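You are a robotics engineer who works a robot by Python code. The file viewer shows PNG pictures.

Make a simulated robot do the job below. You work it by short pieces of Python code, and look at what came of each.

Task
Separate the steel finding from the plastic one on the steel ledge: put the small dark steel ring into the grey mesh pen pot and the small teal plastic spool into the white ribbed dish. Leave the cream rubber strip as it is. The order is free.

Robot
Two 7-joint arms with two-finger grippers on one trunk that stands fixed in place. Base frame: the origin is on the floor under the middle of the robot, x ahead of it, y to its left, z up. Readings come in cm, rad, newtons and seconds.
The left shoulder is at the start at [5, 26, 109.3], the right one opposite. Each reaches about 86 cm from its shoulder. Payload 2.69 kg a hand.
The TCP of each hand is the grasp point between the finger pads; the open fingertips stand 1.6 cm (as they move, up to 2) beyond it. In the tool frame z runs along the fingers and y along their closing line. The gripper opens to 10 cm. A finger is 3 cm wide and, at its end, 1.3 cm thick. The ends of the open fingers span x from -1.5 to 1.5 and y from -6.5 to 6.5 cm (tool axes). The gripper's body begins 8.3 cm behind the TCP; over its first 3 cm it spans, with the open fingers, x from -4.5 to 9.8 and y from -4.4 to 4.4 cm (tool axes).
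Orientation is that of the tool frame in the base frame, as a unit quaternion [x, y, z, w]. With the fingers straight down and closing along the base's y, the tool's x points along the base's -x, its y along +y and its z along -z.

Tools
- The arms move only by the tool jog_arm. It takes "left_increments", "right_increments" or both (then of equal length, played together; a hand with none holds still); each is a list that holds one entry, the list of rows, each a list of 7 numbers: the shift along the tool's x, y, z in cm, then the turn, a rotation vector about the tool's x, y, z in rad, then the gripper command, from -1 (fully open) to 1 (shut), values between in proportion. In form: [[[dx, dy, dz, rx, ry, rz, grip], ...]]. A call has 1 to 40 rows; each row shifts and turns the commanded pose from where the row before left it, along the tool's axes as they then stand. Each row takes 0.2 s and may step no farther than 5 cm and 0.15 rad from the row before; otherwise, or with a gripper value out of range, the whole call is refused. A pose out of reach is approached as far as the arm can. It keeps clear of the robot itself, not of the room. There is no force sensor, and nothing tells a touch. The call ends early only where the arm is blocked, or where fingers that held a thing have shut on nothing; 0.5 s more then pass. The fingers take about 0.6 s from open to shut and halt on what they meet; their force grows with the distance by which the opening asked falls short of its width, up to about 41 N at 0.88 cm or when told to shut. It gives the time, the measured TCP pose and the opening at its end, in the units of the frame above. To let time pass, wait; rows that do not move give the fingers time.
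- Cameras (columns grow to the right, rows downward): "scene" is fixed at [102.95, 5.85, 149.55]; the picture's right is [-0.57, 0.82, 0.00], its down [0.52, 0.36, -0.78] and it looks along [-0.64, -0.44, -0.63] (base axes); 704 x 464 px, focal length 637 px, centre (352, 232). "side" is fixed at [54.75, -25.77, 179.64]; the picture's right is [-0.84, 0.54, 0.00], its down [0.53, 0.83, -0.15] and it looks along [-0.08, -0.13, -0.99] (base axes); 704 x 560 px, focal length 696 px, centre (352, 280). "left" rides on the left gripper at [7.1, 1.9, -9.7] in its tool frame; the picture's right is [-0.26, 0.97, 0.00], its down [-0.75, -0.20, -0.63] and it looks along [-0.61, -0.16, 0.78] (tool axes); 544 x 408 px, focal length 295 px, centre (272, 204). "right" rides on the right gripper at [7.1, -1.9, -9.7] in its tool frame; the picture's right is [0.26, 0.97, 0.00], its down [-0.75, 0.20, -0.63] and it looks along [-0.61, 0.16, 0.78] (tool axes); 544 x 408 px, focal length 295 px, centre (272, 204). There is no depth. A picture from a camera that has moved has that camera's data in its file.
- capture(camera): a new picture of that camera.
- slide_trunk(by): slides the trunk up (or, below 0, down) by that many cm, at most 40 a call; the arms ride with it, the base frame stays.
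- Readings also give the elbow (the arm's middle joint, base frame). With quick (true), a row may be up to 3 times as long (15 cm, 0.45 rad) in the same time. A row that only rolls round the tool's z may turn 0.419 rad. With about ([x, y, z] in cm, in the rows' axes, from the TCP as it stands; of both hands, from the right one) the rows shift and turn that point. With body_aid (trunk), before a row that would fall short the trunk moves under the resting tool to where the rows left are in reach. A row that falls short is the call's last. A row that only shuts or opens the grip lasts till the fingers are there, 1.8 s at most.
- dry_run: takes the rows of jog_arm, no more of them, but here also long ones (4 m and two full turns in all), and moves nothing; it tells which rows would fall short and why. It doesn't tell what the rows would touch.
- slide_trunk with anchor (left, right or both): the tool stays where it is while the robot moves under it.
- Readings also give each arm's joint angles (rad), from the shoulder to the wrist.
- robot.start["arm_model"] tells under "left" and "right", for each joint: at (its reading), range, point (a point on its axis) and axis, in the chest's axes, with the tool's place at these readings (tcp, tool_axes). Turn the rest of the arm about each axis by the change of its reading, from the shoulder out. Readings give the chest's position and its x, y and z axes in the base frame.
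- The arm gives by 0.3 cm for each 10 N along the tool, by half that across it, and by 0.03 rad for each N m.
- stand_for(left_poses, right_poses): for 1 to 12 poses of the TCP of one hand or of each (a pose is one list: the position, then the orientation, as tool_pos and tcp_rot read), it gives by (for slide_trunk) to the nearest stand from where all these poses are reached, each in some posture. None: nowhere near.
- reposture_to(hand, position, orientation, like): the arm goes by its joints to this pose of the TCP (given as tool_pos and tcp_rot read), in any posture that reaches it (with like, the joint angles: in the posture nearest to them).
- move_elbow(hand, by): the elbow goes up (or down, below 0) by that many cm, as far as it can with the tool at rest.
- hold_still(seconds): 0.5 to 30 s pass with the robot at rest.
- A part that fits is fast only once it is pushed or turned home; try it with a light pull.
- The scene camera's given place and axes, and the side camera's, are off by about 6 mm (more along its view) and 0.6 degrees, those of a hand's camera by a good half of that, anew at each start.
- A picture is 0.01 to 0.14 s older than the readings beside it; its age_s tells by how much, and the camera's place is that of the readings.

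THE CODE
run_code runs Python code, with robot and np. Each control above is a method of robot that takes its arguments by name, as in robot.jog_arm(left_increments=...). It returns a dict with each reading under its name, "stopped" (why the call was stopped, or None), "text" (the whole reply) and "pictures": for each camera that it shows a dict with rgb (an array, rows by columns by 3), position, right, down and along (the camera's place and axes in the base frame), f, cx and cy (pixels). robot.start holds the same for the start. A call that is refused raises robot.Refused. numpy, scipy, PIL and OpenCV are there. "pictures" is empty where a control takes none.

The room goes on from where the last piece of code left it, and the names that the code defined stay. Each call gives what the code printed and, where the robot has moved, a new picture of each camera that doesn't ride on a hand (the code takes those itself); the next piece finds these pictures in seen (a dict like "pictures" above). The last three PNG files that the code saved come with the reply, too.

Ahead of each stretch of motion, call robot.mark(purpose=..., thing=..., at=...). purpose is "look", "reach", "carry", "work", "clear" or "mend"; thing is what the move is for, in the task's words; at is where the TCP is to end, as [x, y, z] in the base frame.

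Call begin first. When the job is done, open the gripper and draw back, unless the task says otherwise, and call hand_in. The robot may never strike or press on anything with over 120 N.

Request:
begin()

```text
The code runs in /workdir/runs/start0.
time_s: 0.0
left_tool_pos: [44.49, -2.35, 114.36]
left_tcp_rot: [0.0, 1.0, 0.001, 0.001]
left_grip_width: 10.02
left_joint angles: [2.026, 0.068, -1.396, 1.262, -1.18, 1.887, -1.843]
left_elbow: [34.26, 26.36, 124.13]
right_tool_pos: [28.93, -41.61, 111.32]
right_tcp_rot: [0.0, 1.0, -0.001, 0.0]
right_grip_width: 9.99
right_joint angles: [0.311, 1.878, 0.288, 2.082, -0.984, 1.918, -2.529]
right_elbow: [3.65, -57.12, 119.87]
trunk travel left (down, up): [-15.1, 17.1]
chest position: [-0.03, -0.1, 109.19]
chest axes: [[1.0, -0.0002, 0.0], [0.0002, 1.0, 0.0], [0.0, 0.0, 1.0]]
at 0 s; pictures: scene, side
```

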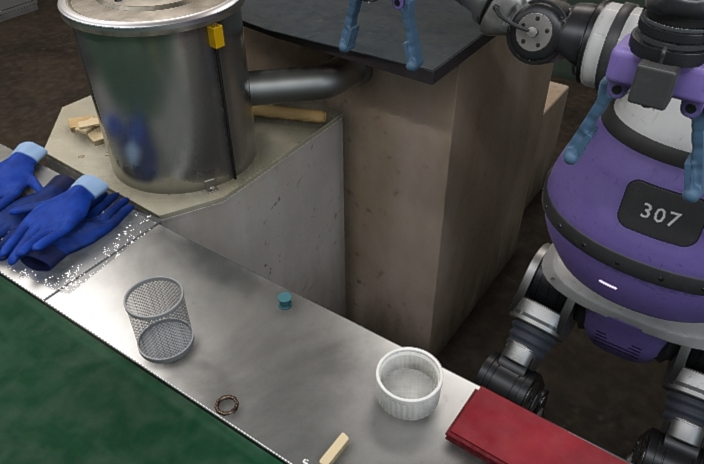

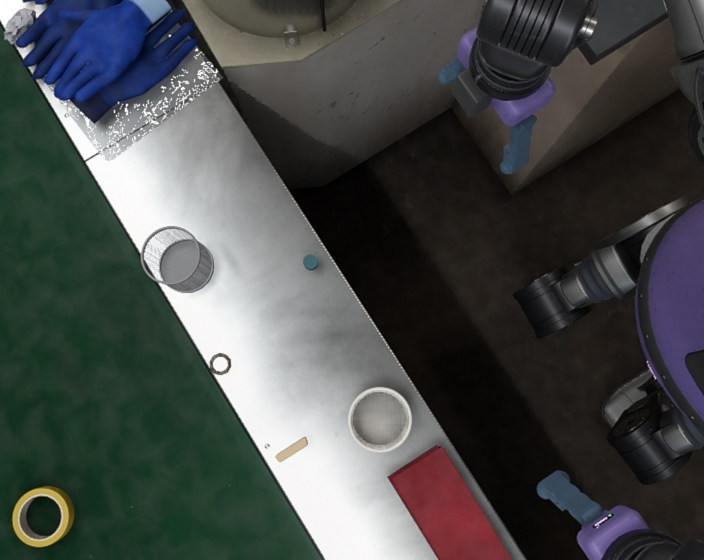

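```python
from PIL import Image
import cv2
S=robot.start
print(S.keys())
for k,v in S['pictures'].items():
    print(k,{a:(b if a!='rgb' else b.shape) for a,b in v.items()})
print(S['arm_model'])
def crop(p,box,s,name):
    im=Image.fromarray(p['rgb']).crop(box)
    im=im.resize((im.width*s,im.height*s),Image.BICUBIC); im.save(name)
crop(S['pictures']['scene'],(100,250,460,464),4,'a.png')
crop(S['pictures']['side'],(120,200,440,480),4,'b.png')
```

```text
dict_keys(['stopped', 'text', 'time_s', 'left_tool_pos', 'left_tcp_rot', 'left_grip_width', 'left_joint angles', 'left_elbow', 'right_tool_pos', 'right_tcp_rot', 'right_grip_width', 'right_joint angles', 'right_elbow', 'trunk travel left (down, up)', 'chest position', 'chest axes', 'pictures', 'arm_model'])
scene {'position': array([102.95,   5.85, 149.55]), 'right': array([-0.5684,  0.8228,  0.    ]), 'down': array([ 0.5186,  0.3583, -0.7763]), 'along': array([-0.6387, -0.4412, -0.6304]), 'f': 637.4, 'cx': 352.0, 'cy': 232.0, 'age_s': 0.025, 'rgb': (464, 704, 3)}
right {'position': array([ 21.76, -43.48, 121.06]), 'right': array([-2.574e-01,  9.663e-01,  2.000e-04]), 'down': array([0.7509, 0.1998, 0.6295]), 'along': array([ 0.6083,  0.1622, -0.7769]), 'f': 294.8, 'cx': 272.0, 'cy': 204.0, 'age_s': 0.031, 'rgb': (408, 544, 3)}
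left {'position': array([ 37.4 ,  -0.38, 124.01]), 'right': array([2.576e-01, 9.662e-01, 4.000e-04]), 'down': array([ 0.7503, -0.2003,  0.63  ]), 'along': array([ 0.6088, -0.162 , -0.7765]), 'f': 294.8, 'cx': 272.0, 'cy': 204.0, 'age_s': 0.033, 'rgb': (408, 544, 3)}
side {'position': array([ 54.75, -25.77, 179.64]), 'right': array([-0.8424,  0.5389,  0.    ]), 'down': array([ 0.5328,  0.8328, -0.1505]), 'along': array([-0.0811, -0.1267, -0.9886]), 'f': 696.1, 'cx': 352.0, 'cy': 280.0, 'age_s': 0.027, 'rgb': (560, 704, 3)}
{'left': {'at': [2.0265, 0.06754, -1.39609, 1.26152, -1.18037, 1.88583, -1.84377], 'range': [[-1.15192, 2.96706], [-0.40143, 2.56563], [-2.56563, 2.56563], [0.03491, 2.51327], [-2.86234, 2.86234], [-2.00713, 2.00713], [-3.00197, 3.00197]], 'point': [[5.0, 19.14, 0.0], [5.0, 26.0, 0.0], [13.87, 26.67, 4.35], [34.53, 26.26, 14.86], [38.88, 17.61, 18.76], [44.46, -2.3, 25.51], [44.46, -2.31, 20.01]], 'axis': [[0.0, -1.0, 0.0], [-0.4401, 0.0, 0.898], [-0.8959, -0.0675, -0.4391], [0.4439, -0.1734, -0.8791], [-0.2567, 0.9154, -0.3101], [0.9629, 0.27, 0.0], [-0.0001, 0.0002, 1.0]], 'slides': [False, False, False, False, False, False, False], 'tcp': [44.46, -2.31, 5.01], 'tool_axes': [[-1.0, -0.0005, -0.0001], [-0.0005, 1.0, -0.0002], [0.0001, -0.0002, -1.0]]}, 'right': {'at': [0.30997, 1.87797, 0.28815, 2.08131, -0.98471, 1.91724, -2.52881], 'range': [[-1.15192, 2.96706], [-0.40143, 2.56563], [-2.56563, 2.56563], [0.03491, 2.51327], [-2.86234, 2.86234], [-2.00713, 2.00713], [-3.00197, 3.00197]], 'point': [[5.0, -19.14, 0.0], [5.0, -26.0, 0.0], [4.09, -35.44, 2.85], [3.62, -57.28, 10.6], [12.15, -53.33, 15.12], [28.89, -41.56, 22.51], [28.9, -41.56, 17.01]], 'axis': [[0.0, -1.0, 0.0], [-0.9523, 0.0, -0.3051], [-0.0922, -0.9532, 0.2879], [-0.5495, 0.2898, 0.7836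], [0.7696, 0.5407, 0.3396], [-0.5749, 0.8182, 0.0], [0.0, 0.0, -1.0]], 'slides': [False, False, False, False, False, False, False], 'tcp': [28.9, -41.56, 2.01], 'tool_axes': [[-1.0, 0.0004, 0.0], [0.0004, 1.0, 0.0], [0.0, 0.0, -1.0]]}}
at 0 s; pictures: a.png, b.png
```

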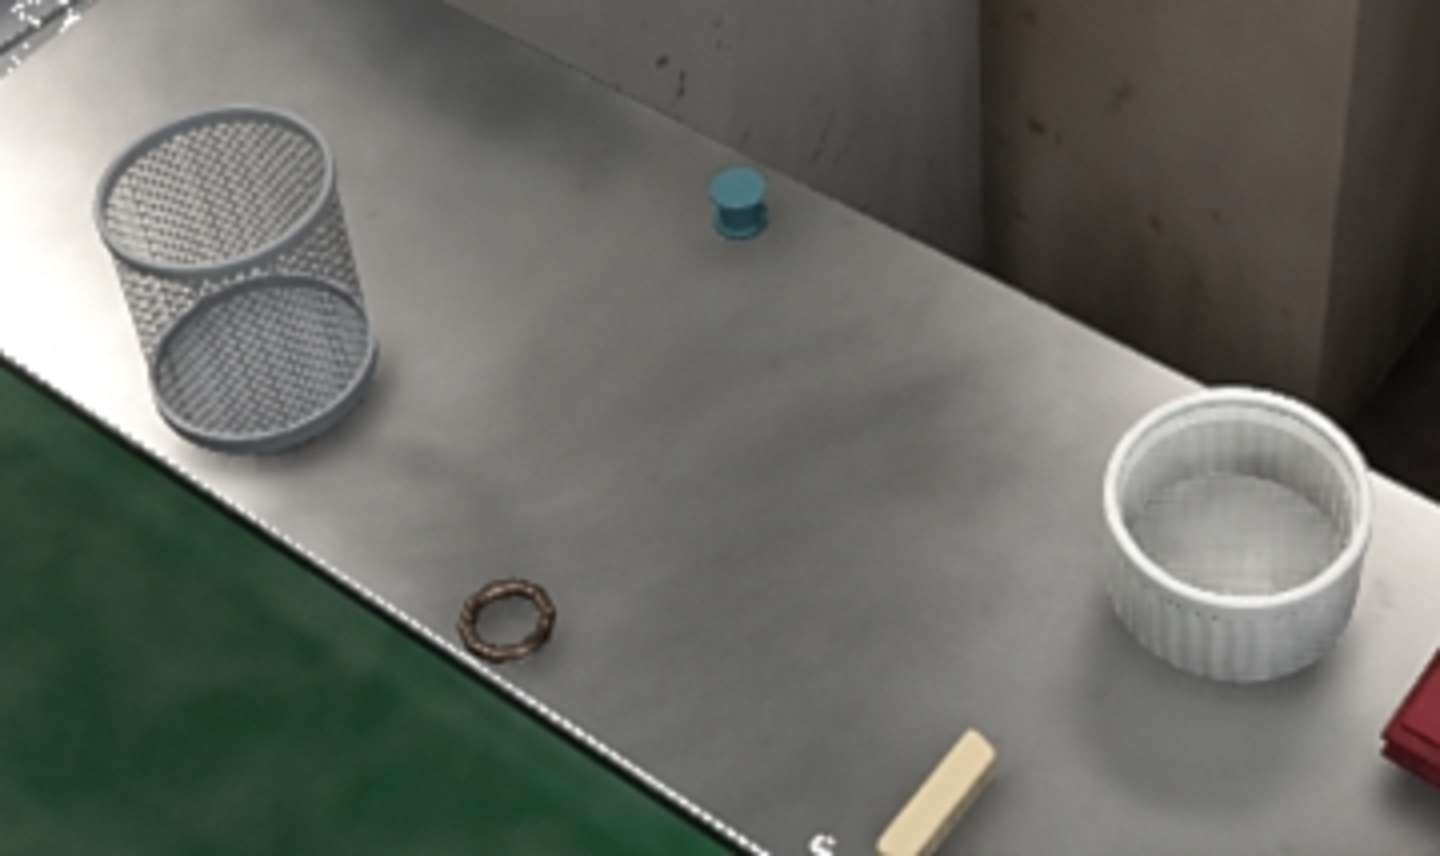

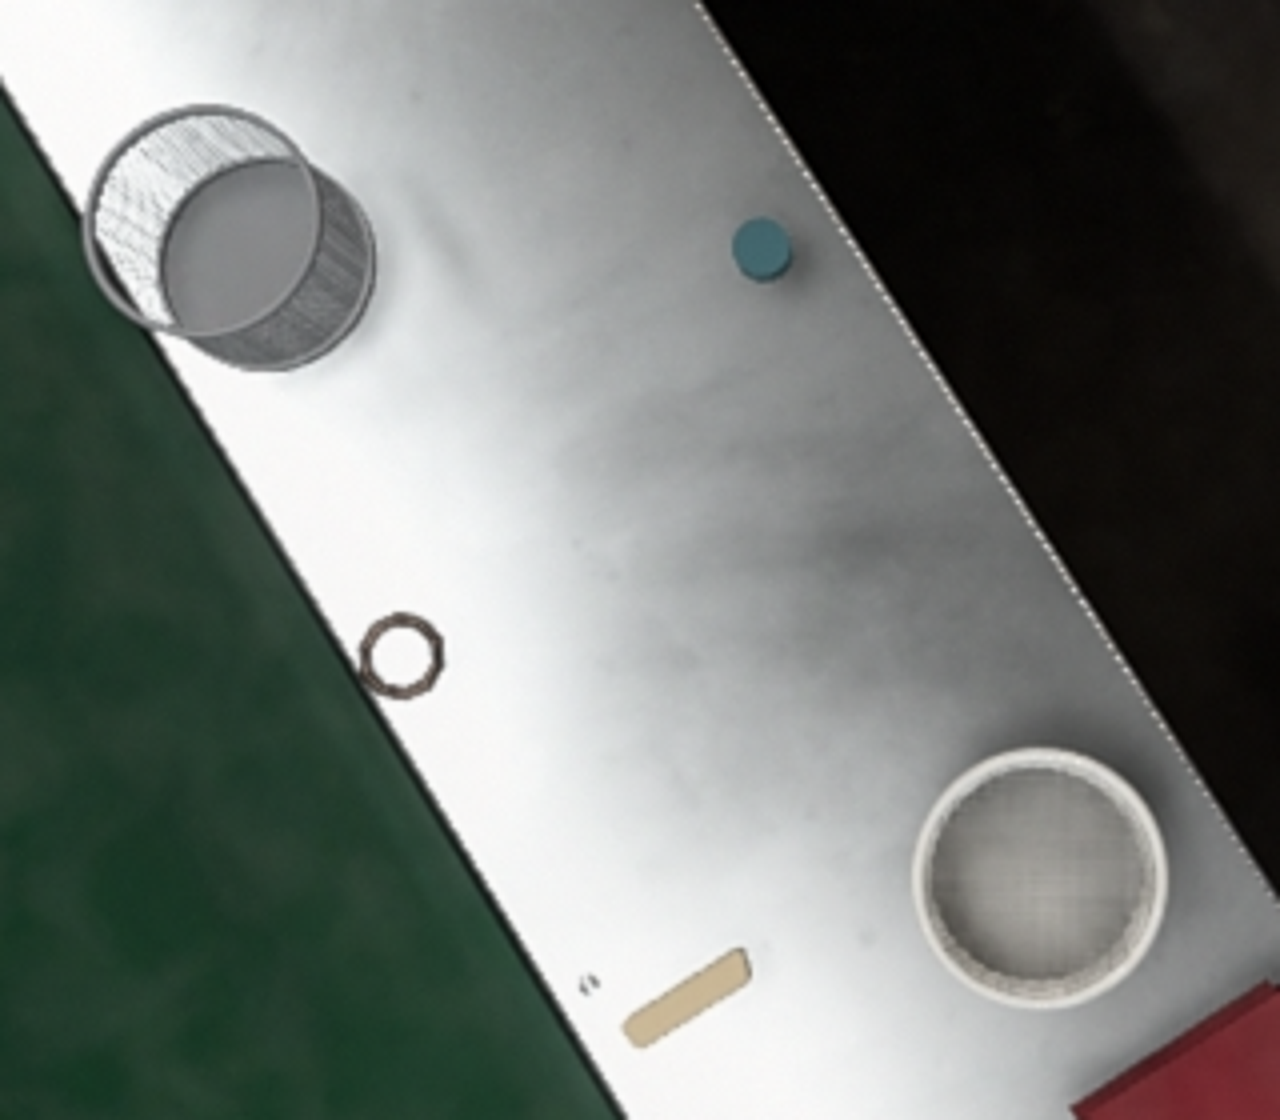

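```python
def ray(p,u,v):
    d=p['along']+p['right']*(u-p['cx'])/p['f']+p['down']*(v-p['cy'])/p['f']
    return np.array(p['position'],float),d/np.linalg.norm(d)
def tri(*rs):
    A=np.zeros((3,3));b=np.zeros(3)
    for o,d in rs:
        M=np.eye(3)-np.outer(d,d);A+=M;b+=M@o
    x=np.linalg.solve(A,b)
    return x,[round(float(np.linalg.norm(np.cross(x-o,d))),2) for o,d in rs]
def onz(p,u,v,z):
    o,d=ray(p,u,v);return o+d*(z-o[2])/d[2]
def proj(p,X):
    d=np.array(X)-p['position'];z=d@p['along']
    return np.array([p['cx']+p['f']*(d@p['right'])/z,p['cy']+p['f']*(d@p['down'])/z])
sc=S['pictures']['scene'];sd=S['pictures']['side']
A=lambda u,v:ray(sc,100+u/4,250+v/4)
B=lambda u,v:ray(sd,120+u/4,200+v/4)
np.set_printoptions(precision=2,suppress=True)
for n,a,b in [('ring',(507,620),(402,656)),('spooltop',(738,188),(762,247)),('pot top',(216,190),(203,220)),('pot bot',(263,360),(268,264)),('dish top',(1238,497),(1040,877)),('strip end',(983,741),(744,964))]:
    print(n,tri(A(*a),B(*b)))
Image.fromarray(S['pictures']['left']['rgb']).resize((1088,816),Image.BICUBIC).save('a.png')
Image.fromarray(S['pictures']['right']['rgb']).resize((1088,816),Image.BICUBIC).save('b.png')
```

```text
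ring (array([ 69.24, -38.74,  75.81]), [0.29, 0.29])
spooltop (array([ 49.92, -44.2 ,  77.75]), [0.32, 0.32])
pot top (array([ 66.04, -54.1 ,  85.26]), [0.21, 0.21])
pot bot (array([ 65.97, -54.12,  76.15]), [0.16, 0.16])
dish top (array([ 53.68, -19.33,  80.21]), [0.5, 0.5])
strip end (array([ 64.35, -22.35,  76.65]), [0.45, 0.45])
at 0 s; pictures: a.png, b.png
```

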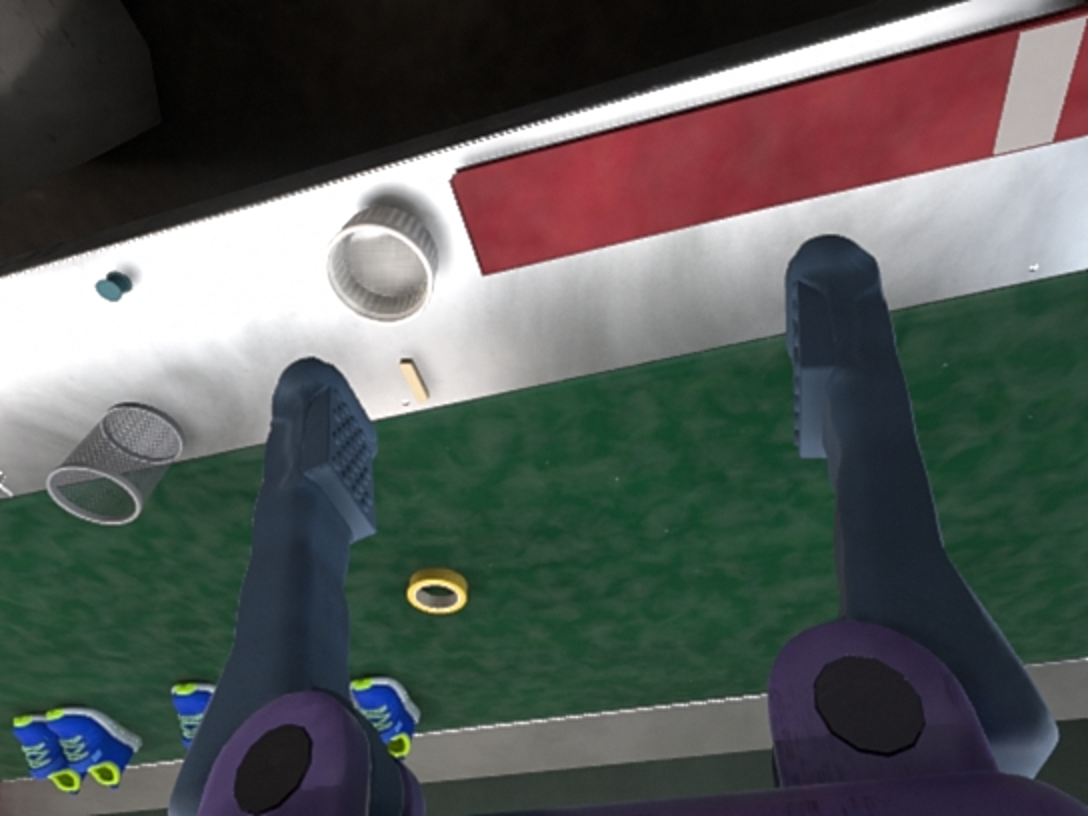

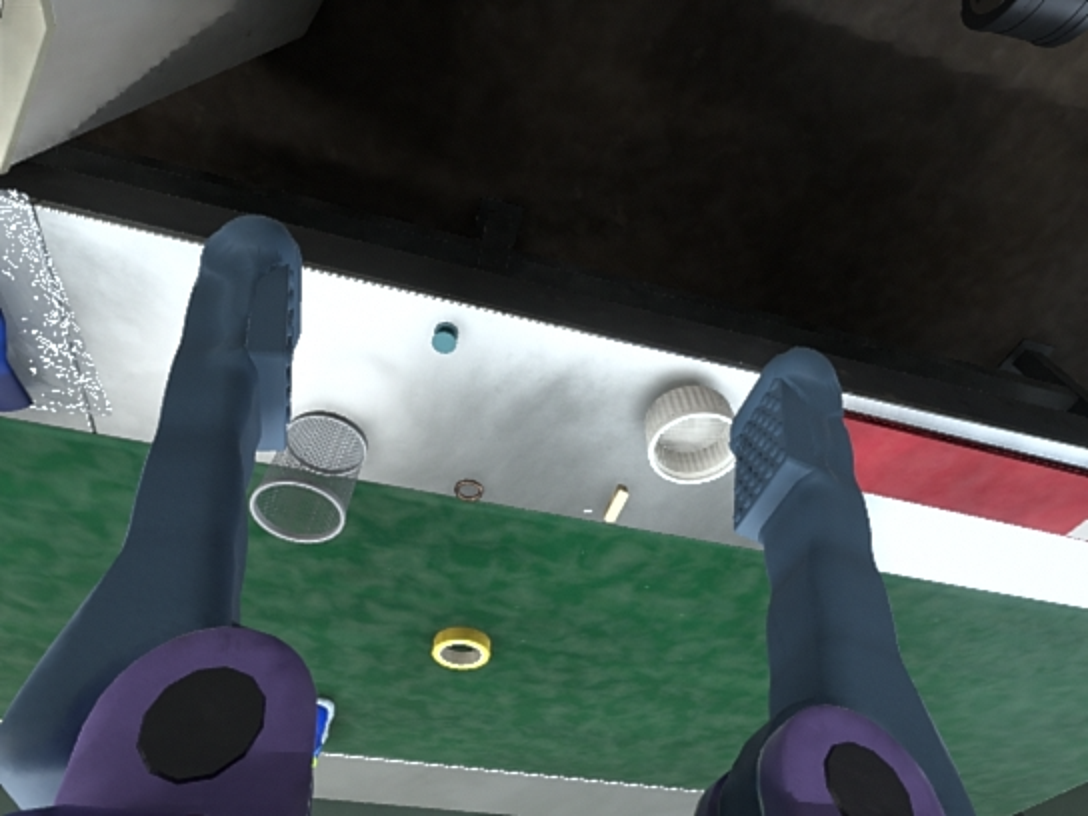

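```python
from scipy.spatial.transform import Rotation as Rot, Slerp
L0=S['pictures']['left'];R0=S['pictures']['right']
Lr=lambda u,v:ray(L0,u/2,v/2)
Rr=lambda u,v:ray(R0,u/2,v/2)
print('ring',tri(A(507,620),B(402,656),Rr(469,490)))
print('spool',tri(A(738,188),B(762,247),Rr(444,342),Lr(109,290)))
print('pot',tri(A(216,190),B(203,220),Rr(298,512),Lr(95,495)))
print('dish',tri(A(1238,497),B(1040,877),Lr(381,272)))
def ori(lean,yaw=0):
    # lean: fingers tip outwards (deg), yaw about base z (deg)
    return Rot.from_euler('z',yaw,degrees=True)*Rot.from_euler('y',-lean,degrees=True)*Rot.from_quat([0,1,0,0])
print(ori(15).as_matrix())
for nm,p in [('spool',[49.9,-44.2,77.8]),('dish',[53.7,-19.3,78.5]),('ring',[69,-38.7,77.5]),('potlow',[66,-54.1,81]),('pothigh',[66,-54.1,90])]:
    for lean in (0,5,10,15,20):
        yaw={'potlow':-24,'pothigh':-24,'ring':-10}.get(nm,0)
        try:
            r=robot.stand_for(right_poses=[p+list(ori(lean,yaw).as_quat())])
            print(nm,lean,r['text'])
        except Exception as e: print(nm,lean,e)
crop(sc,(540,20,704,220),6,'a.png')
crop(sd,(420,0,600,190),6,'b.png')
crop(sd,(520,450,680,560),8,'c.png')
```

```text
ring (array([ 69.44, -38.76,  76.48]), [0.61, 0.16, 0.54])
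spool (array([ 50.49, -44.08,  77.83]), [0.66, 0.52, 0.66, 1.07])
pot (array([ 66.52, -53.83,  85.51]), [0.46, 0.51, 0.63, 1.04])
dish (array([ 54.1 , -18.96,  80.69]), [0.39, 0.84, 0.72])
[[-0.97  0.    0.26]
 [ 0.    1.    0.  ]
 [-0.26  0.   -0.97]]
spool 0 by: 0.0
spool 5 by: 0.0
spool 10 by: 0.0
spool 15 by: 0.0
spool 20 by: 0.0
dish 0 by: 0.0
dish 5 by: 0.0
dish 10 by: 0.0
dish 15 by: 0.0
dish 20 by: 0.0
ring 0 by: None
ring 5 by: None
ring 10 by: -10.0
ring 15 by: -10.0
ring 20 by: -10.0
potlow 0 by: None
potlow 5 by: None
potlow 10 by: None
potlow 15 by: None
potlow 20 by: -10.0
pothigh 0 by: None
pothigh 5 by: None
pothigh 10 by: None
pothigh 15 by: 0.0
pothigh 20 by: 0.0
at 0 s; pictures: scene, side, a.png, b.png, c.png
```

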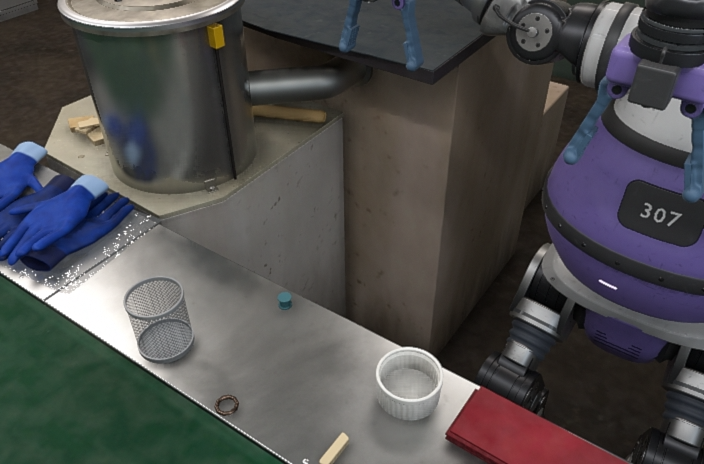

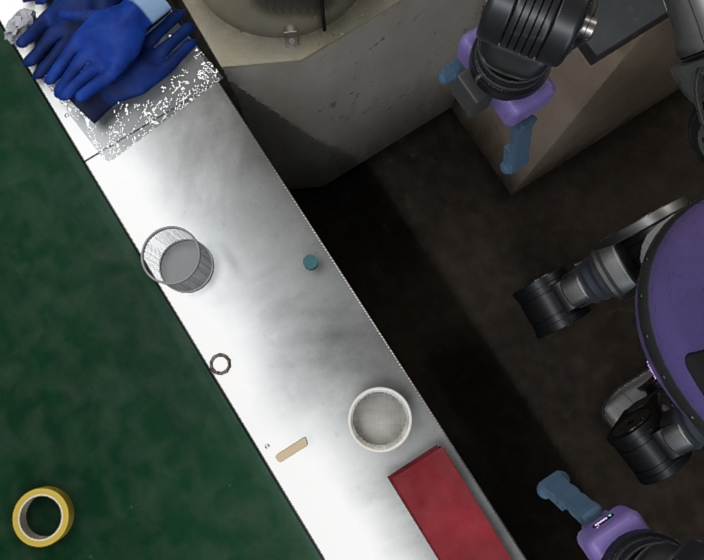

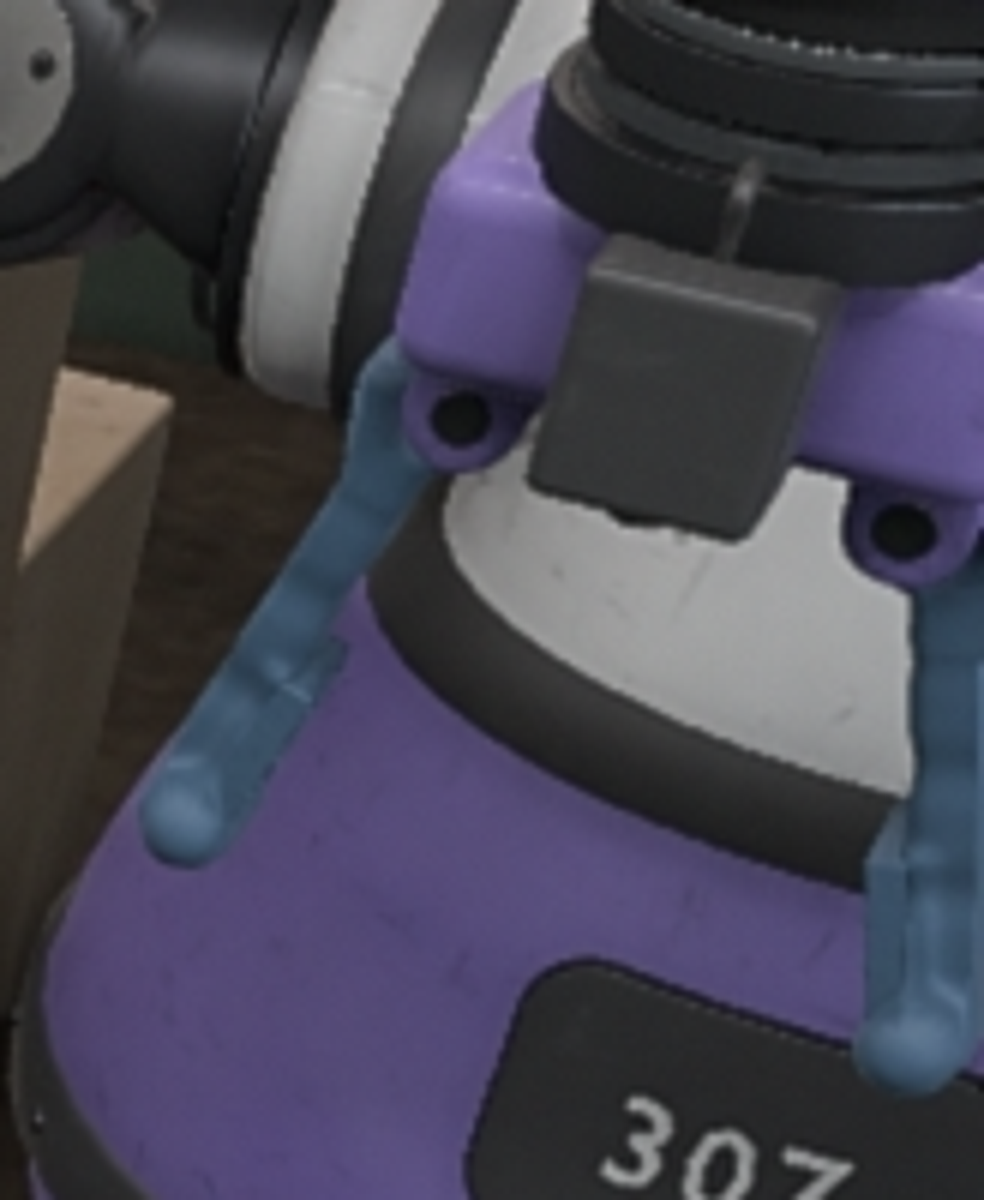

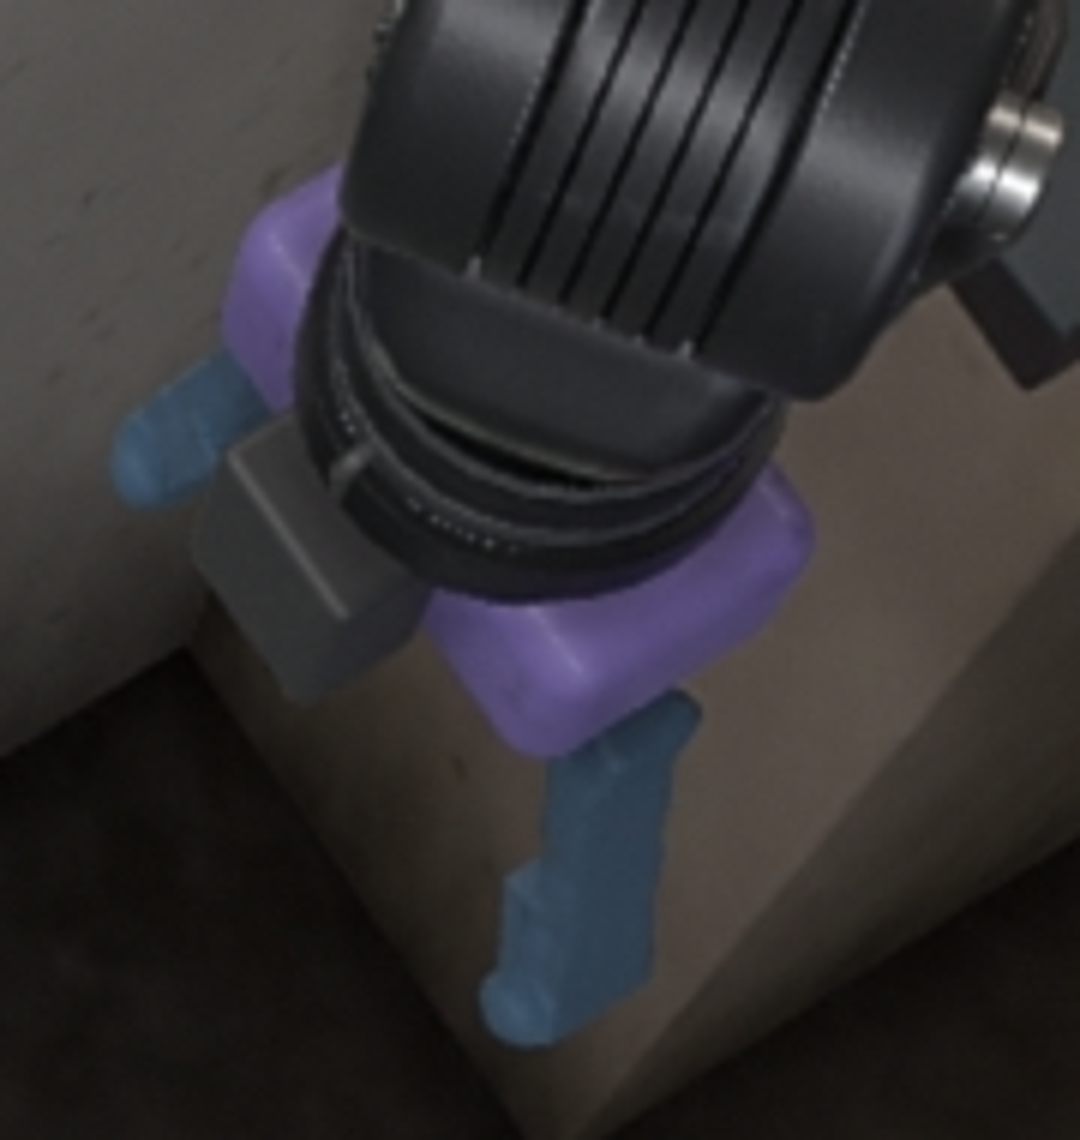

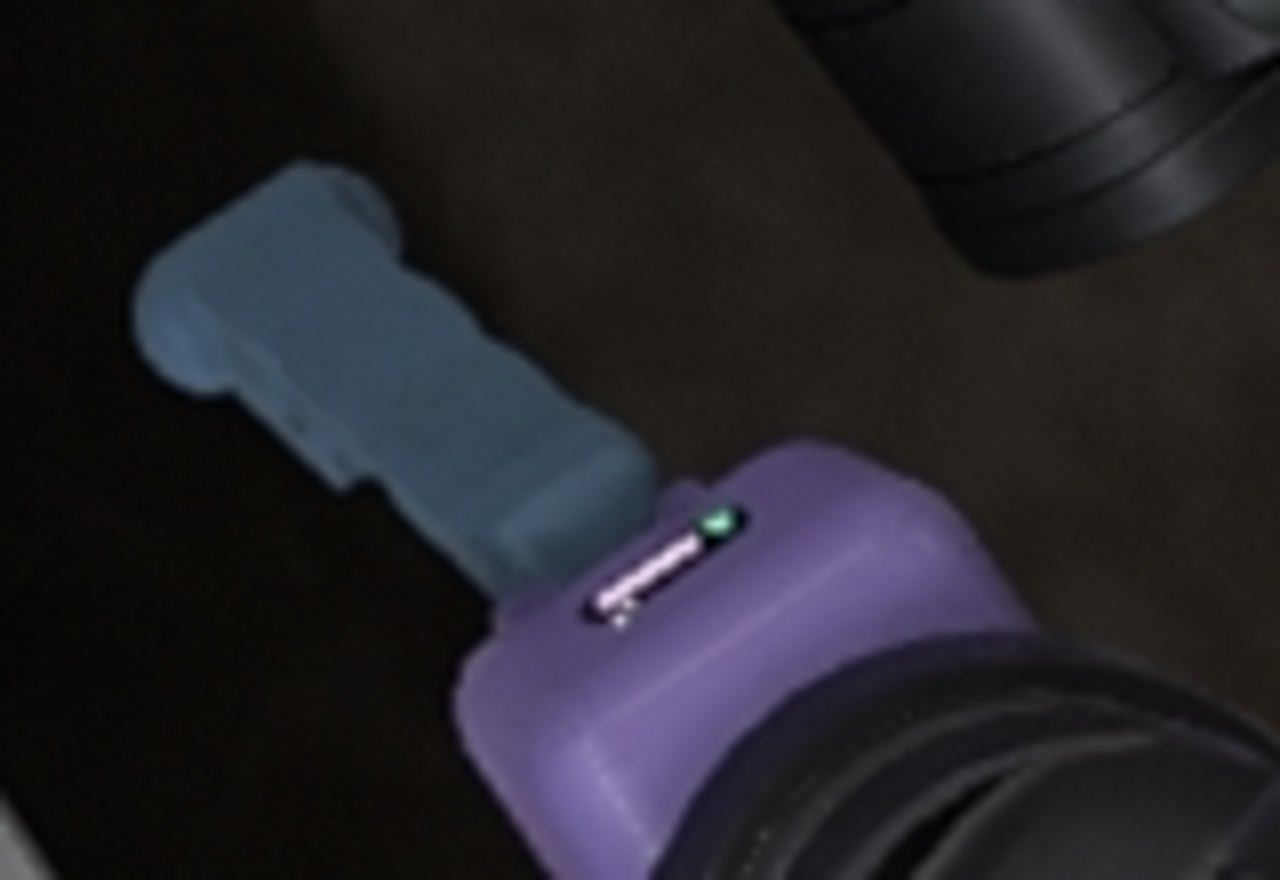

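```python
crop(R0,(340,160,450,290),9,'a.png')
crop(R0,(80,95,170,240),8,'b.png')
def rows_between(p0,R0_,p1,R1,g0,g1,step=3.0,rstep=0.12,n=None):
    p0=np.array(p0,float);p1=np.array(p1,float)
    ang=(R0_.inv()*R1).magnitude()
    if n is None: n=int(max(1,np.ceil(np.linalg.norm(p1-p0)/step),np.ceil(ang/rstep)))
    sl=Slerp([0,1],Rot.concatenate([R0_,R1]))
    rows=[];pp=p0;Rp=R0_
    for i in range(1,n+1):
        t=i/n;p=p0+(p1-p0)*t;Rn=sl(t)
        rows.append([float(x) for x in list(Rp.inv().apply(p-pp))+list((Rp.inv()*Rn).as_rotvec())+[g0+(g1-g0)*t]])
        pp=p;Rp=Rn
    return rows
p0=S['right_tool_pos'];Q0=Rot.from_quat(S['right_tcp_rot'])
for nm,p,yaw in [('ring',[69.3,-38.7,77.8],-10),('pot',[66.2,-54,83],-24)]:
  for lean in (0,3,5,8,12,15):
    r=robot.dry_run(right_increments=[rows_between(p0,Q0,p,ori(lean,yaw),-1,-1)])
    print(nm,lean,r['text'])
```

```text
ring 0 right hand would fall short: row 15, 16, 17, 18 (row 15: joint 1, 2 at its end (1 is at the shoulder); short by 2.6 cm and 0.0 rad; no clear posture reaches the last pose from here; it does with the tool turned by [0.297, -0.436, 0.0] rad about the base axes; with body_aid the robot looks for a place from which the rows are in reach)
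ring 3 right hand would fall short: row 15, 16, 17, 18 (row 15: joint 1, 2 at its end (1 is at the shoulder); short by 1.9 cm and 0.0 rad; the last pose is in reach with the trunk moved by -5.0 cm; with body_aid the robot looks for a place from which the rows are in reach)
ring 5 right hand would fall short: row 15, 16, 17, 18 (row 15: joint 1, 2 at its end (1 is at the shoulder); short by 1.4 cm and 0.0 rad; another posture of the arm reaches the last pose; with body_aid the robot looks for a place from which the rows are in reach)
ring 8 right hand would fall short: row 15, 16, 17, 18 (row 15: joint 1, 2 at its end (1 is at the shoulder); short by 0.7 cm and 0.0 rad; another posture of the arm reaches the last pose; with body_aid the robot looks for a place from which the rows are in reach)
ring 12 right hand would fall short: row 16, 17, 18 (row 16: joint 1, 2 at its end (1 is at the shoulder); short by 2.7 cm and 0.017 rad; another posture of the arm reaches the last pose; with body_aid the robot looks for a place from which the rows are in reach)
ring 15 right hand would fall short: row 16, 17, 18 (row 16: joint 1, 2 at its end (1 is at the shoulder); short by 1.9 cm and 0.017 rad; another posture of the arm reaches the last pose; with body_aid the robot looks for a place from which the rows are in reach)
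pot 0 right hand would fall short: row 15, 16, 17 (row 15: joint 1, 2, 7 at its end (1 is at the shoulder); short by 1.9 cm and 0.017 rad; no clear posture reaches the last pose from here; it does with the tool turned by [-0.209, -0.471, 0.0] rad about the base axes; with body_aid the robot looks for a place from which the rows are in reach)
pot 3 right hand would fall short: row 15, 16, 17 (row 15: joint 1, 2, 7 at its end (1 is at the shoulder); short by 1.0 cm and 0.0 rad; no clear posture reaches the last pose from here; it does with the tool turned by [0.192, -0.489, 0.017] rad about the base axes; with body_aid the robot looks for a place from which the rows are in reach)
pot 5 right hand would fall short: row 16, 17 (row 16: joint 1, 2, 7 at its end (1 is at the shoulder); short by 3.1 cm and 0.017 rad; no clear posture reaches the last pose from here; it does with the tool turned by [0.192, -0.489, 0.035] rad about the base axes; with body_aid the robot looks for a place from which the rows are in reach)
pot 8 right hand would fall short: row 16, 17 (row 16: joint 1, 2, 7 at its end (1 is at the shoulder); short by 2.3 cm and 0.017 rad; another posture of the arm reaches the last pose; with body_aid the robot looks for a place from which the rows are in reach)
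pot 12 right hand would fall short: row 16, 17 (row 16: joint 1, 2 at its end (1 is at the shoulder); short by 1.1 cm and 0.0 rad; another posture of the arm reaches the last pose; with body_aid the robot looks for a place from which the rows are in reach)
pot 15 right hand would fall short: row 17 (row 17: joint 1, 2 at its end (1 is at the shoulder); short by 3.1 cm and 0.035 rad; another posture of the arm reaches the last pose; with body_aid the robot looks for a place from which the rows are in reach)
at 0 s; pictures: scene, side, a.png, b.png
```

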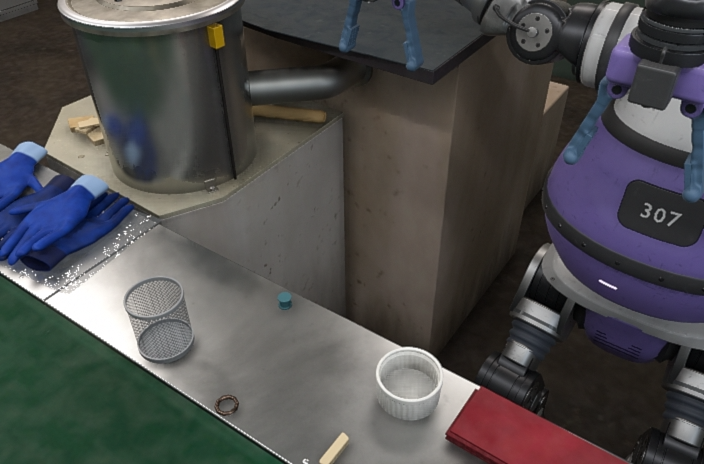

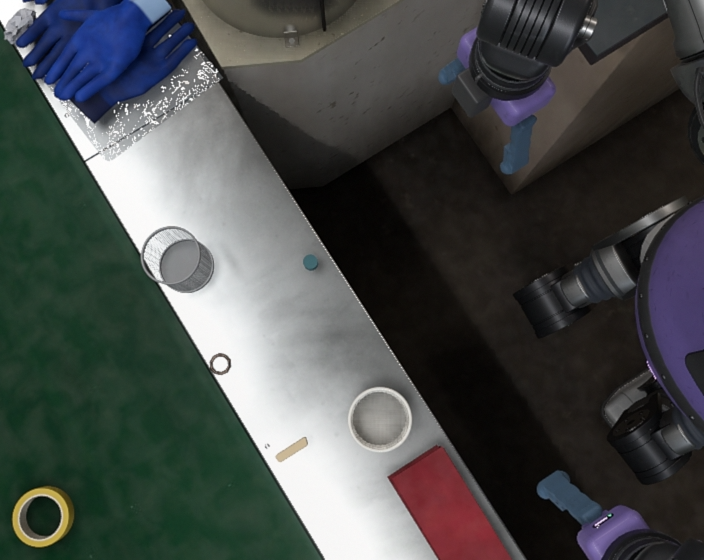

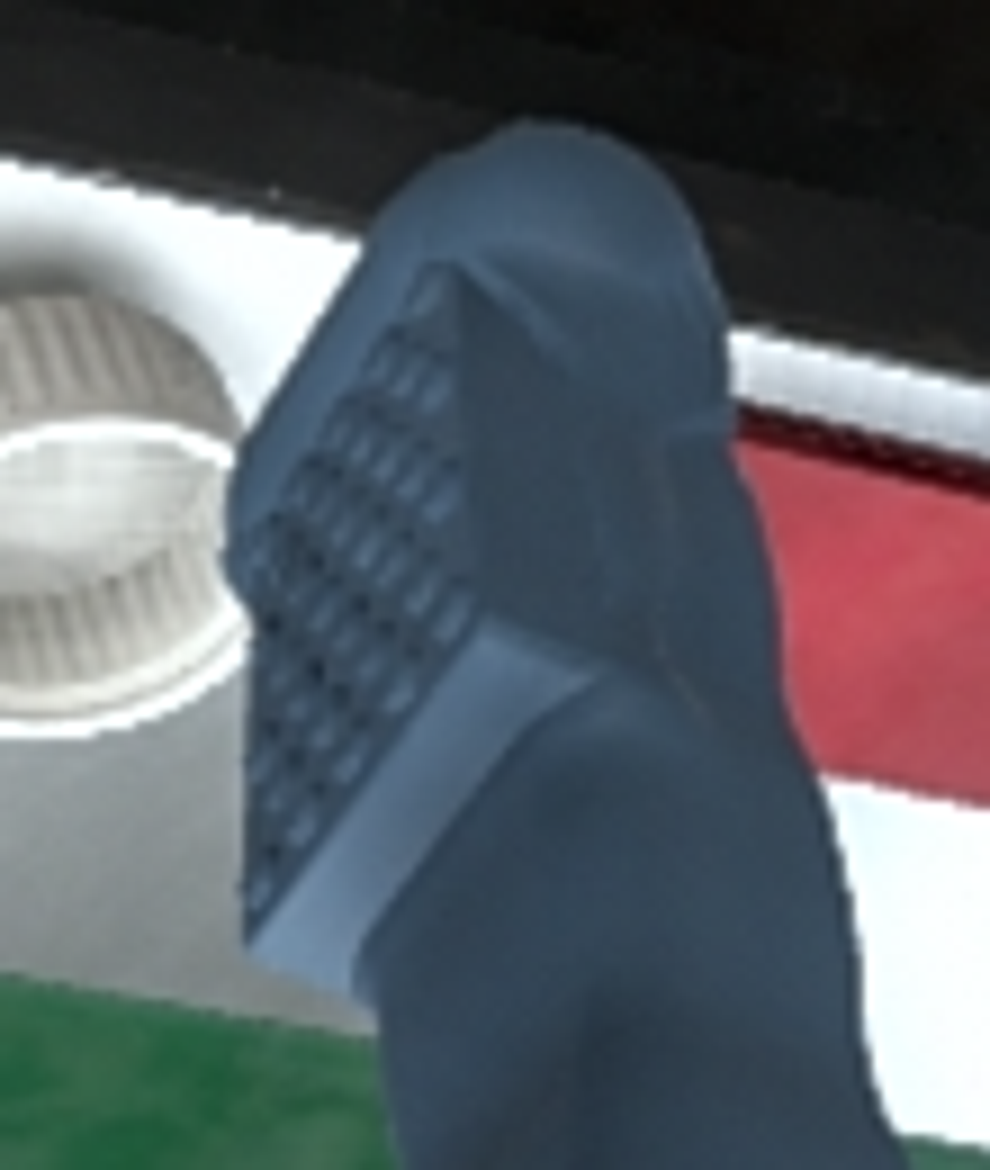

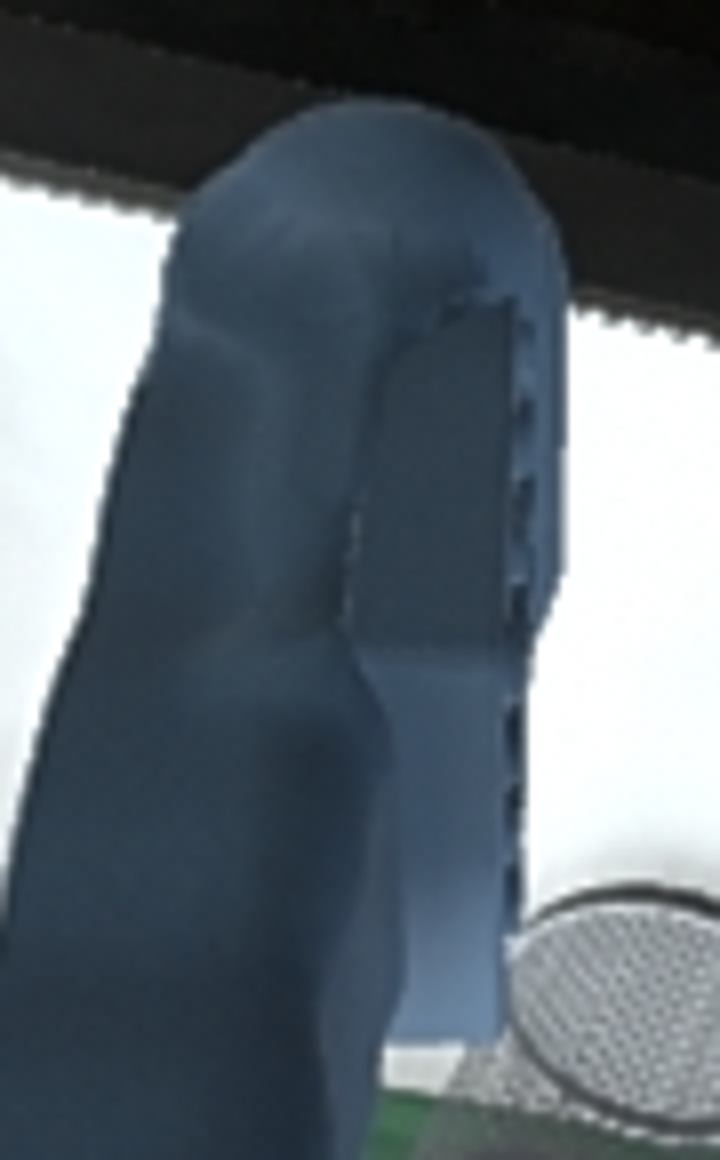

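```python
from scipy.optimize import least_squares
M=S['arm_model']['right']
def fk(q,chest=np.array(S['chest position'])):
    Rm=np.eye(3);t=np.zeros(3);pts=[]
    for i in range(7):
        a=np.array(M['axis'][i]);a/=np.linalg.norm(a);p=np.array(M['point'][i])
        pts.append(Rm@p+t+chest)
        Ri=Rot.from_rotvec(a*(q[i]-M['at'][i])).as_matrix()
        t=t+Rm@(p-Ri@p);Rm=Rm@Ri
    return Rm@np.array(M['tcp'])+t+chest,Rot.from_matrix(Rm@np.array(M['tool_axes']).T),pts
lo,hi=np.array(M['range']).T
def ik(p,Q,q0,chest=np.array(S['chest position']),w=0.02):
    def f(q):
        a,b,_=fk(q,chest);return np.r_[a-p,30*(b*Q.inv()).as_rotvec(),w*(q-q0)]
    r=least_squares(f,np.clip(q0,lo+1e-3,hi-1e-3),bounds=(lo,hi));return r.x,np.linalg.norm(r.fun[:6])
rng=np.random.default_rng(0)
P=np.array([50,-44.1,88])
sols=[]
for i in range(40):
    q,e=ik(P,ori(0),rng.uniform(lo,hi))
    if e<0.05: sols.append(q)
for q in sorted(sols,key=lambda q:q[0]): print(q,fk(q)[2][3])
```

```text
[-1.15  2.04  0.98  1.58  1.76 -1.36  0.41] [ 20.45 -54.75 114.86]
[-1.11  2.06  0.92  1.58 -1.36  1.33 -2.74] [ 20.53 -54.55 115.59]
[-0.81  2.29  0.37  1.58  2.11 -1.06  0.29] [ 22.26 -50.55 123.19]
[ 0.81  0.9  -0.45  1.58  1.08 -2.01  0.31] [ 21.49 -51.43  95.83]
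[ 0.81  0.9  -0.45  1.58  1.08 -2.01  0.31] [ 21.49 -51.43  95.83]
[ 0.81  0.9  -0.45  1.58  1.08 -2.01  0.31] [ 21.49 -51.43  95.83]
[ 0.83  0.93 -0.51  1.58  1.13 -1.97  0.33] [ 21.25 -52.07  96.8 ]
[ 1.18  1.12 -1.07  1.58 -1.74  1.72 -2.73] [ 20.18 -54.99 104.02]
[ 1.21 -0.32  1.11  1.58  1.93  1.9   2.02] [ 35.13 -17.39  98.84]
[ 1.26 -0.34  1.17  1.58  1.88  1.85  2.  ] [ 35.37 -16.83 100.11]
[ 1.33 -0.37  1.28  1.58 -1.35 -1.78 -1.16] [ 35.72 -16.07 102.37]
[ 1.44  1.15 -1.42  1.58  1.52 -1.6   0.43] [ 20.05 -55.47 107.58]
[ 1.57  1.16 -1.59  1.58  1.57 -1.55  0.43] [ 20.06 -55.51 109.15]
[ 1.82  1.14 -1.92  1.58 -1.47  1.44 -2.72] [ 20.19 -55.27 112.34]
[ 1.82 -0.35  1.92  1.58 -1.81 -1.31 -1.16] [ 35.78 -16.46 116.3 ]
[ 2.24 -0.01  2.57  1.58 -2.52 -0.85 -0.81] [ 31.87 -26.69 128.39]
[ 2.24 -0.02  2.57  1.58  0.62  0.85  2.33] [ 31.87 -26.68 128.39]
[ 2.24 -0.02  2.57  1.58  0.62  0.85  2.33] [ 31.87 -26.68 128.4 ]
[ 2.24 -0.02  2.57  1.58  0.62  0.85  2.33] [ 31.87 -26.68 128.4 ]
[ 2.24 -0.02  2.57  1.58  0.62  0.85  2.33] [ 31.87 -26.68 128.4 ]
[ 2.24 -0.02  2.57  1.58  0.62  0.85  2.33] [ 31.87 -26.68 128.4 ]
at 0 s; pictures: none, as the robot has not moved
```

```python
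print('slab corner',tri(ray(sc,436,71),ray(sd,590,65)))
print('cab corner low',tri(ray(sc,432,350),ray(sd,512,193)))
P=np.array([49.5,-44.1,98])
qs=np.array(S['right_joint angles'])
for like in ([1.6,1.16,-1.6,1.58,-1.55,1.55,-2.72],[2.0,1.1,-2.0,1.58,-1.3,1.5,-2.72]):
    q,e=ik(P,ori(0),np.array(like));print(q,e)
    for t in np.linspace(0,1,7):
        a,b,pts=fk(qs+(q-qs)*t);print('  ',a,b.as_matrix()[:,2],pts[3])
ch=np.array(S['chest position'])-[0,0,10]
def leanQ(lean,dirn,yaw):
    ax=Rot.from_euler('z',dirn,degrees=True).apply([0,-1,0])
    return Rot.from_rotvec(ax*np.radians(lean))*ori(0,yaw)
qq=q
for nm,p,Q in [('spool',[50,-44,78],ori(0)),('dishhi',[54,-19,86],ori(0,10)),('dish',[54,-19,79],ori(0,10)),('ringhi',[68,-38.7,85],ori(8,5)),('ring',[69.3,-38.7,78],ori(5,5)),('pothi',[66,-54,90],leanQ(14,-24,0)),('pot',[66,-54,83],leanQ(12,-24,0))]:
    qq,e=ik(np.array(p),Q,qq,ch);print(nm,qq,round(e,2),fk(qq,ch)[2][3])
```

```text
slab corner (array([ 10.05, -41.63, 101.5 ]), [0.83, 0.83])
cab corner low (array([ -4.41, -43.01,  13.35]), [1.26, 1.26])
[ 1.75  1.14 -1.54  1.56 -1.5   1.77 -2.71] 4.411686710610835e-06
   [ 28.84 -41.65 111.21] [-0. -0. -1.] [  3.58 -57.38 119.79]
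   [ 31.09 -44.82 108.57] [ 0.03  0.13 -0.99] [  3.51 -58.54 115.38]
   [ 34.11 -46.39 105.21] [ 0.05  0.22 -0.97] [  5.28 -59.07 111.55]
   [ 37.81 -46.34 101.89] [ 0.04  0.27 -0.96] [  8.49 -58.97 108.98]
   [ 41.85 -45.25  99.28] [ 0.01  0.25 -0.97] [ 12.53 -58.26 108.12]
   [ 45.83 -44.13  97.84] [-0.01  0.16 -0.99] [ 16.67 -57.02 109.18]
   [ 49.5 -44.1  98. ] [ 0.  0. -1.] [ 20.16 -55.32 112.06]
[ 2.09  1.12 -2.    1.56 -1.35  1.62 -2.74] 2.0763365784551195e-06
   [ 28.84 -41.65 111.21] [-0. -0. -1.] [  3.58 -57.38 119.79]
   [ 31.14 -44.4  107.97] [ 0.03  0.17 -0.98] [  3.34 -58.59 115.03]
   [ 34.48 -45.05 104.14] [ 0.03  0.3  -0.95] [  5.41 -59.1  111.11]
   [ 38.53 -43.92 100.67] [ 0.01  0.35 -0.94] [  9.12 -58.89 108.99]
   [ 42.66 -42.23  98.18] [-0.02  0.32 -0.95] [ 13.43 -58.05 109.23]
   [ 46.41 -41.73  97.06] [-0.02  0.2  -0.98] [ 17.2  -56.69 111.87]
   [ 49.5 -44.1  98. ] [ 0.  0. -1.] [ 19.39 -54.94 116.49]
spool [ 1.92  1.12 -2.06  1.59 -1.42  1.4  -2.72] 0.0 [ 20.35 -55.   103.79]
dishhi [ 1.95  0.57 -1.91  1.51 -1.24  1.46 -2.44] 0.0 [ 32.03 -42.2  109.25]
dish [ 1.85  0.57 -1.96  1.54 -1.32  1.34 -2.42] 0.0 [ 32.95 -42.21 106.29]
ringhi [ 1.67  0.61 -1.58  0.83 -1.57  1.52 -3.  ] 0.71 [ 32.99 -43.4  102.09]
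ring [ 1.57  0.56 -1.62  0.76 -1.57  1.43 -3.  ] 1.93 [ 33.94 -42.01  99.19]
pothi [ 1.87  0.85 -1.81  0.94 -1.57  1.42 -3.  ] 3.49 [ 27.26 -49.68 105.51]
pot [ 1.74  0.86 -1.8   0.93 -1.57  1.34 -3.  ] 3.3 [ 27.79 -49.76 102.69]
at 0 s; pictures: none, as the robot has not moved
```

```python
crop(sc,(220,0,620,200),3,'a.png')
crop(sd,(440,0,704,220),5,'b.png')
print(onz(sd,512,193,0))
for z in (70,80,90,100): print(z,onz(sc,436,71,z),onz(sd,590,65,z))
```

```text
[ -8.47 -45.58   0.  ]
70 [-51.75 -71.68  70.  ] [ -7.36 -49.01  70.  ]
80 [-32.3  -61.93  80.  ] [ -1.69 -46.89  80.  ]
90 [-12.85 -52.19  90.  ] [  3.97 -44.77  90.  ]
100 [  6.59 -42.44 100.  ] [  9.64 -42.65 100.  ]
at 0 s; pictures: a.png, b.png
```

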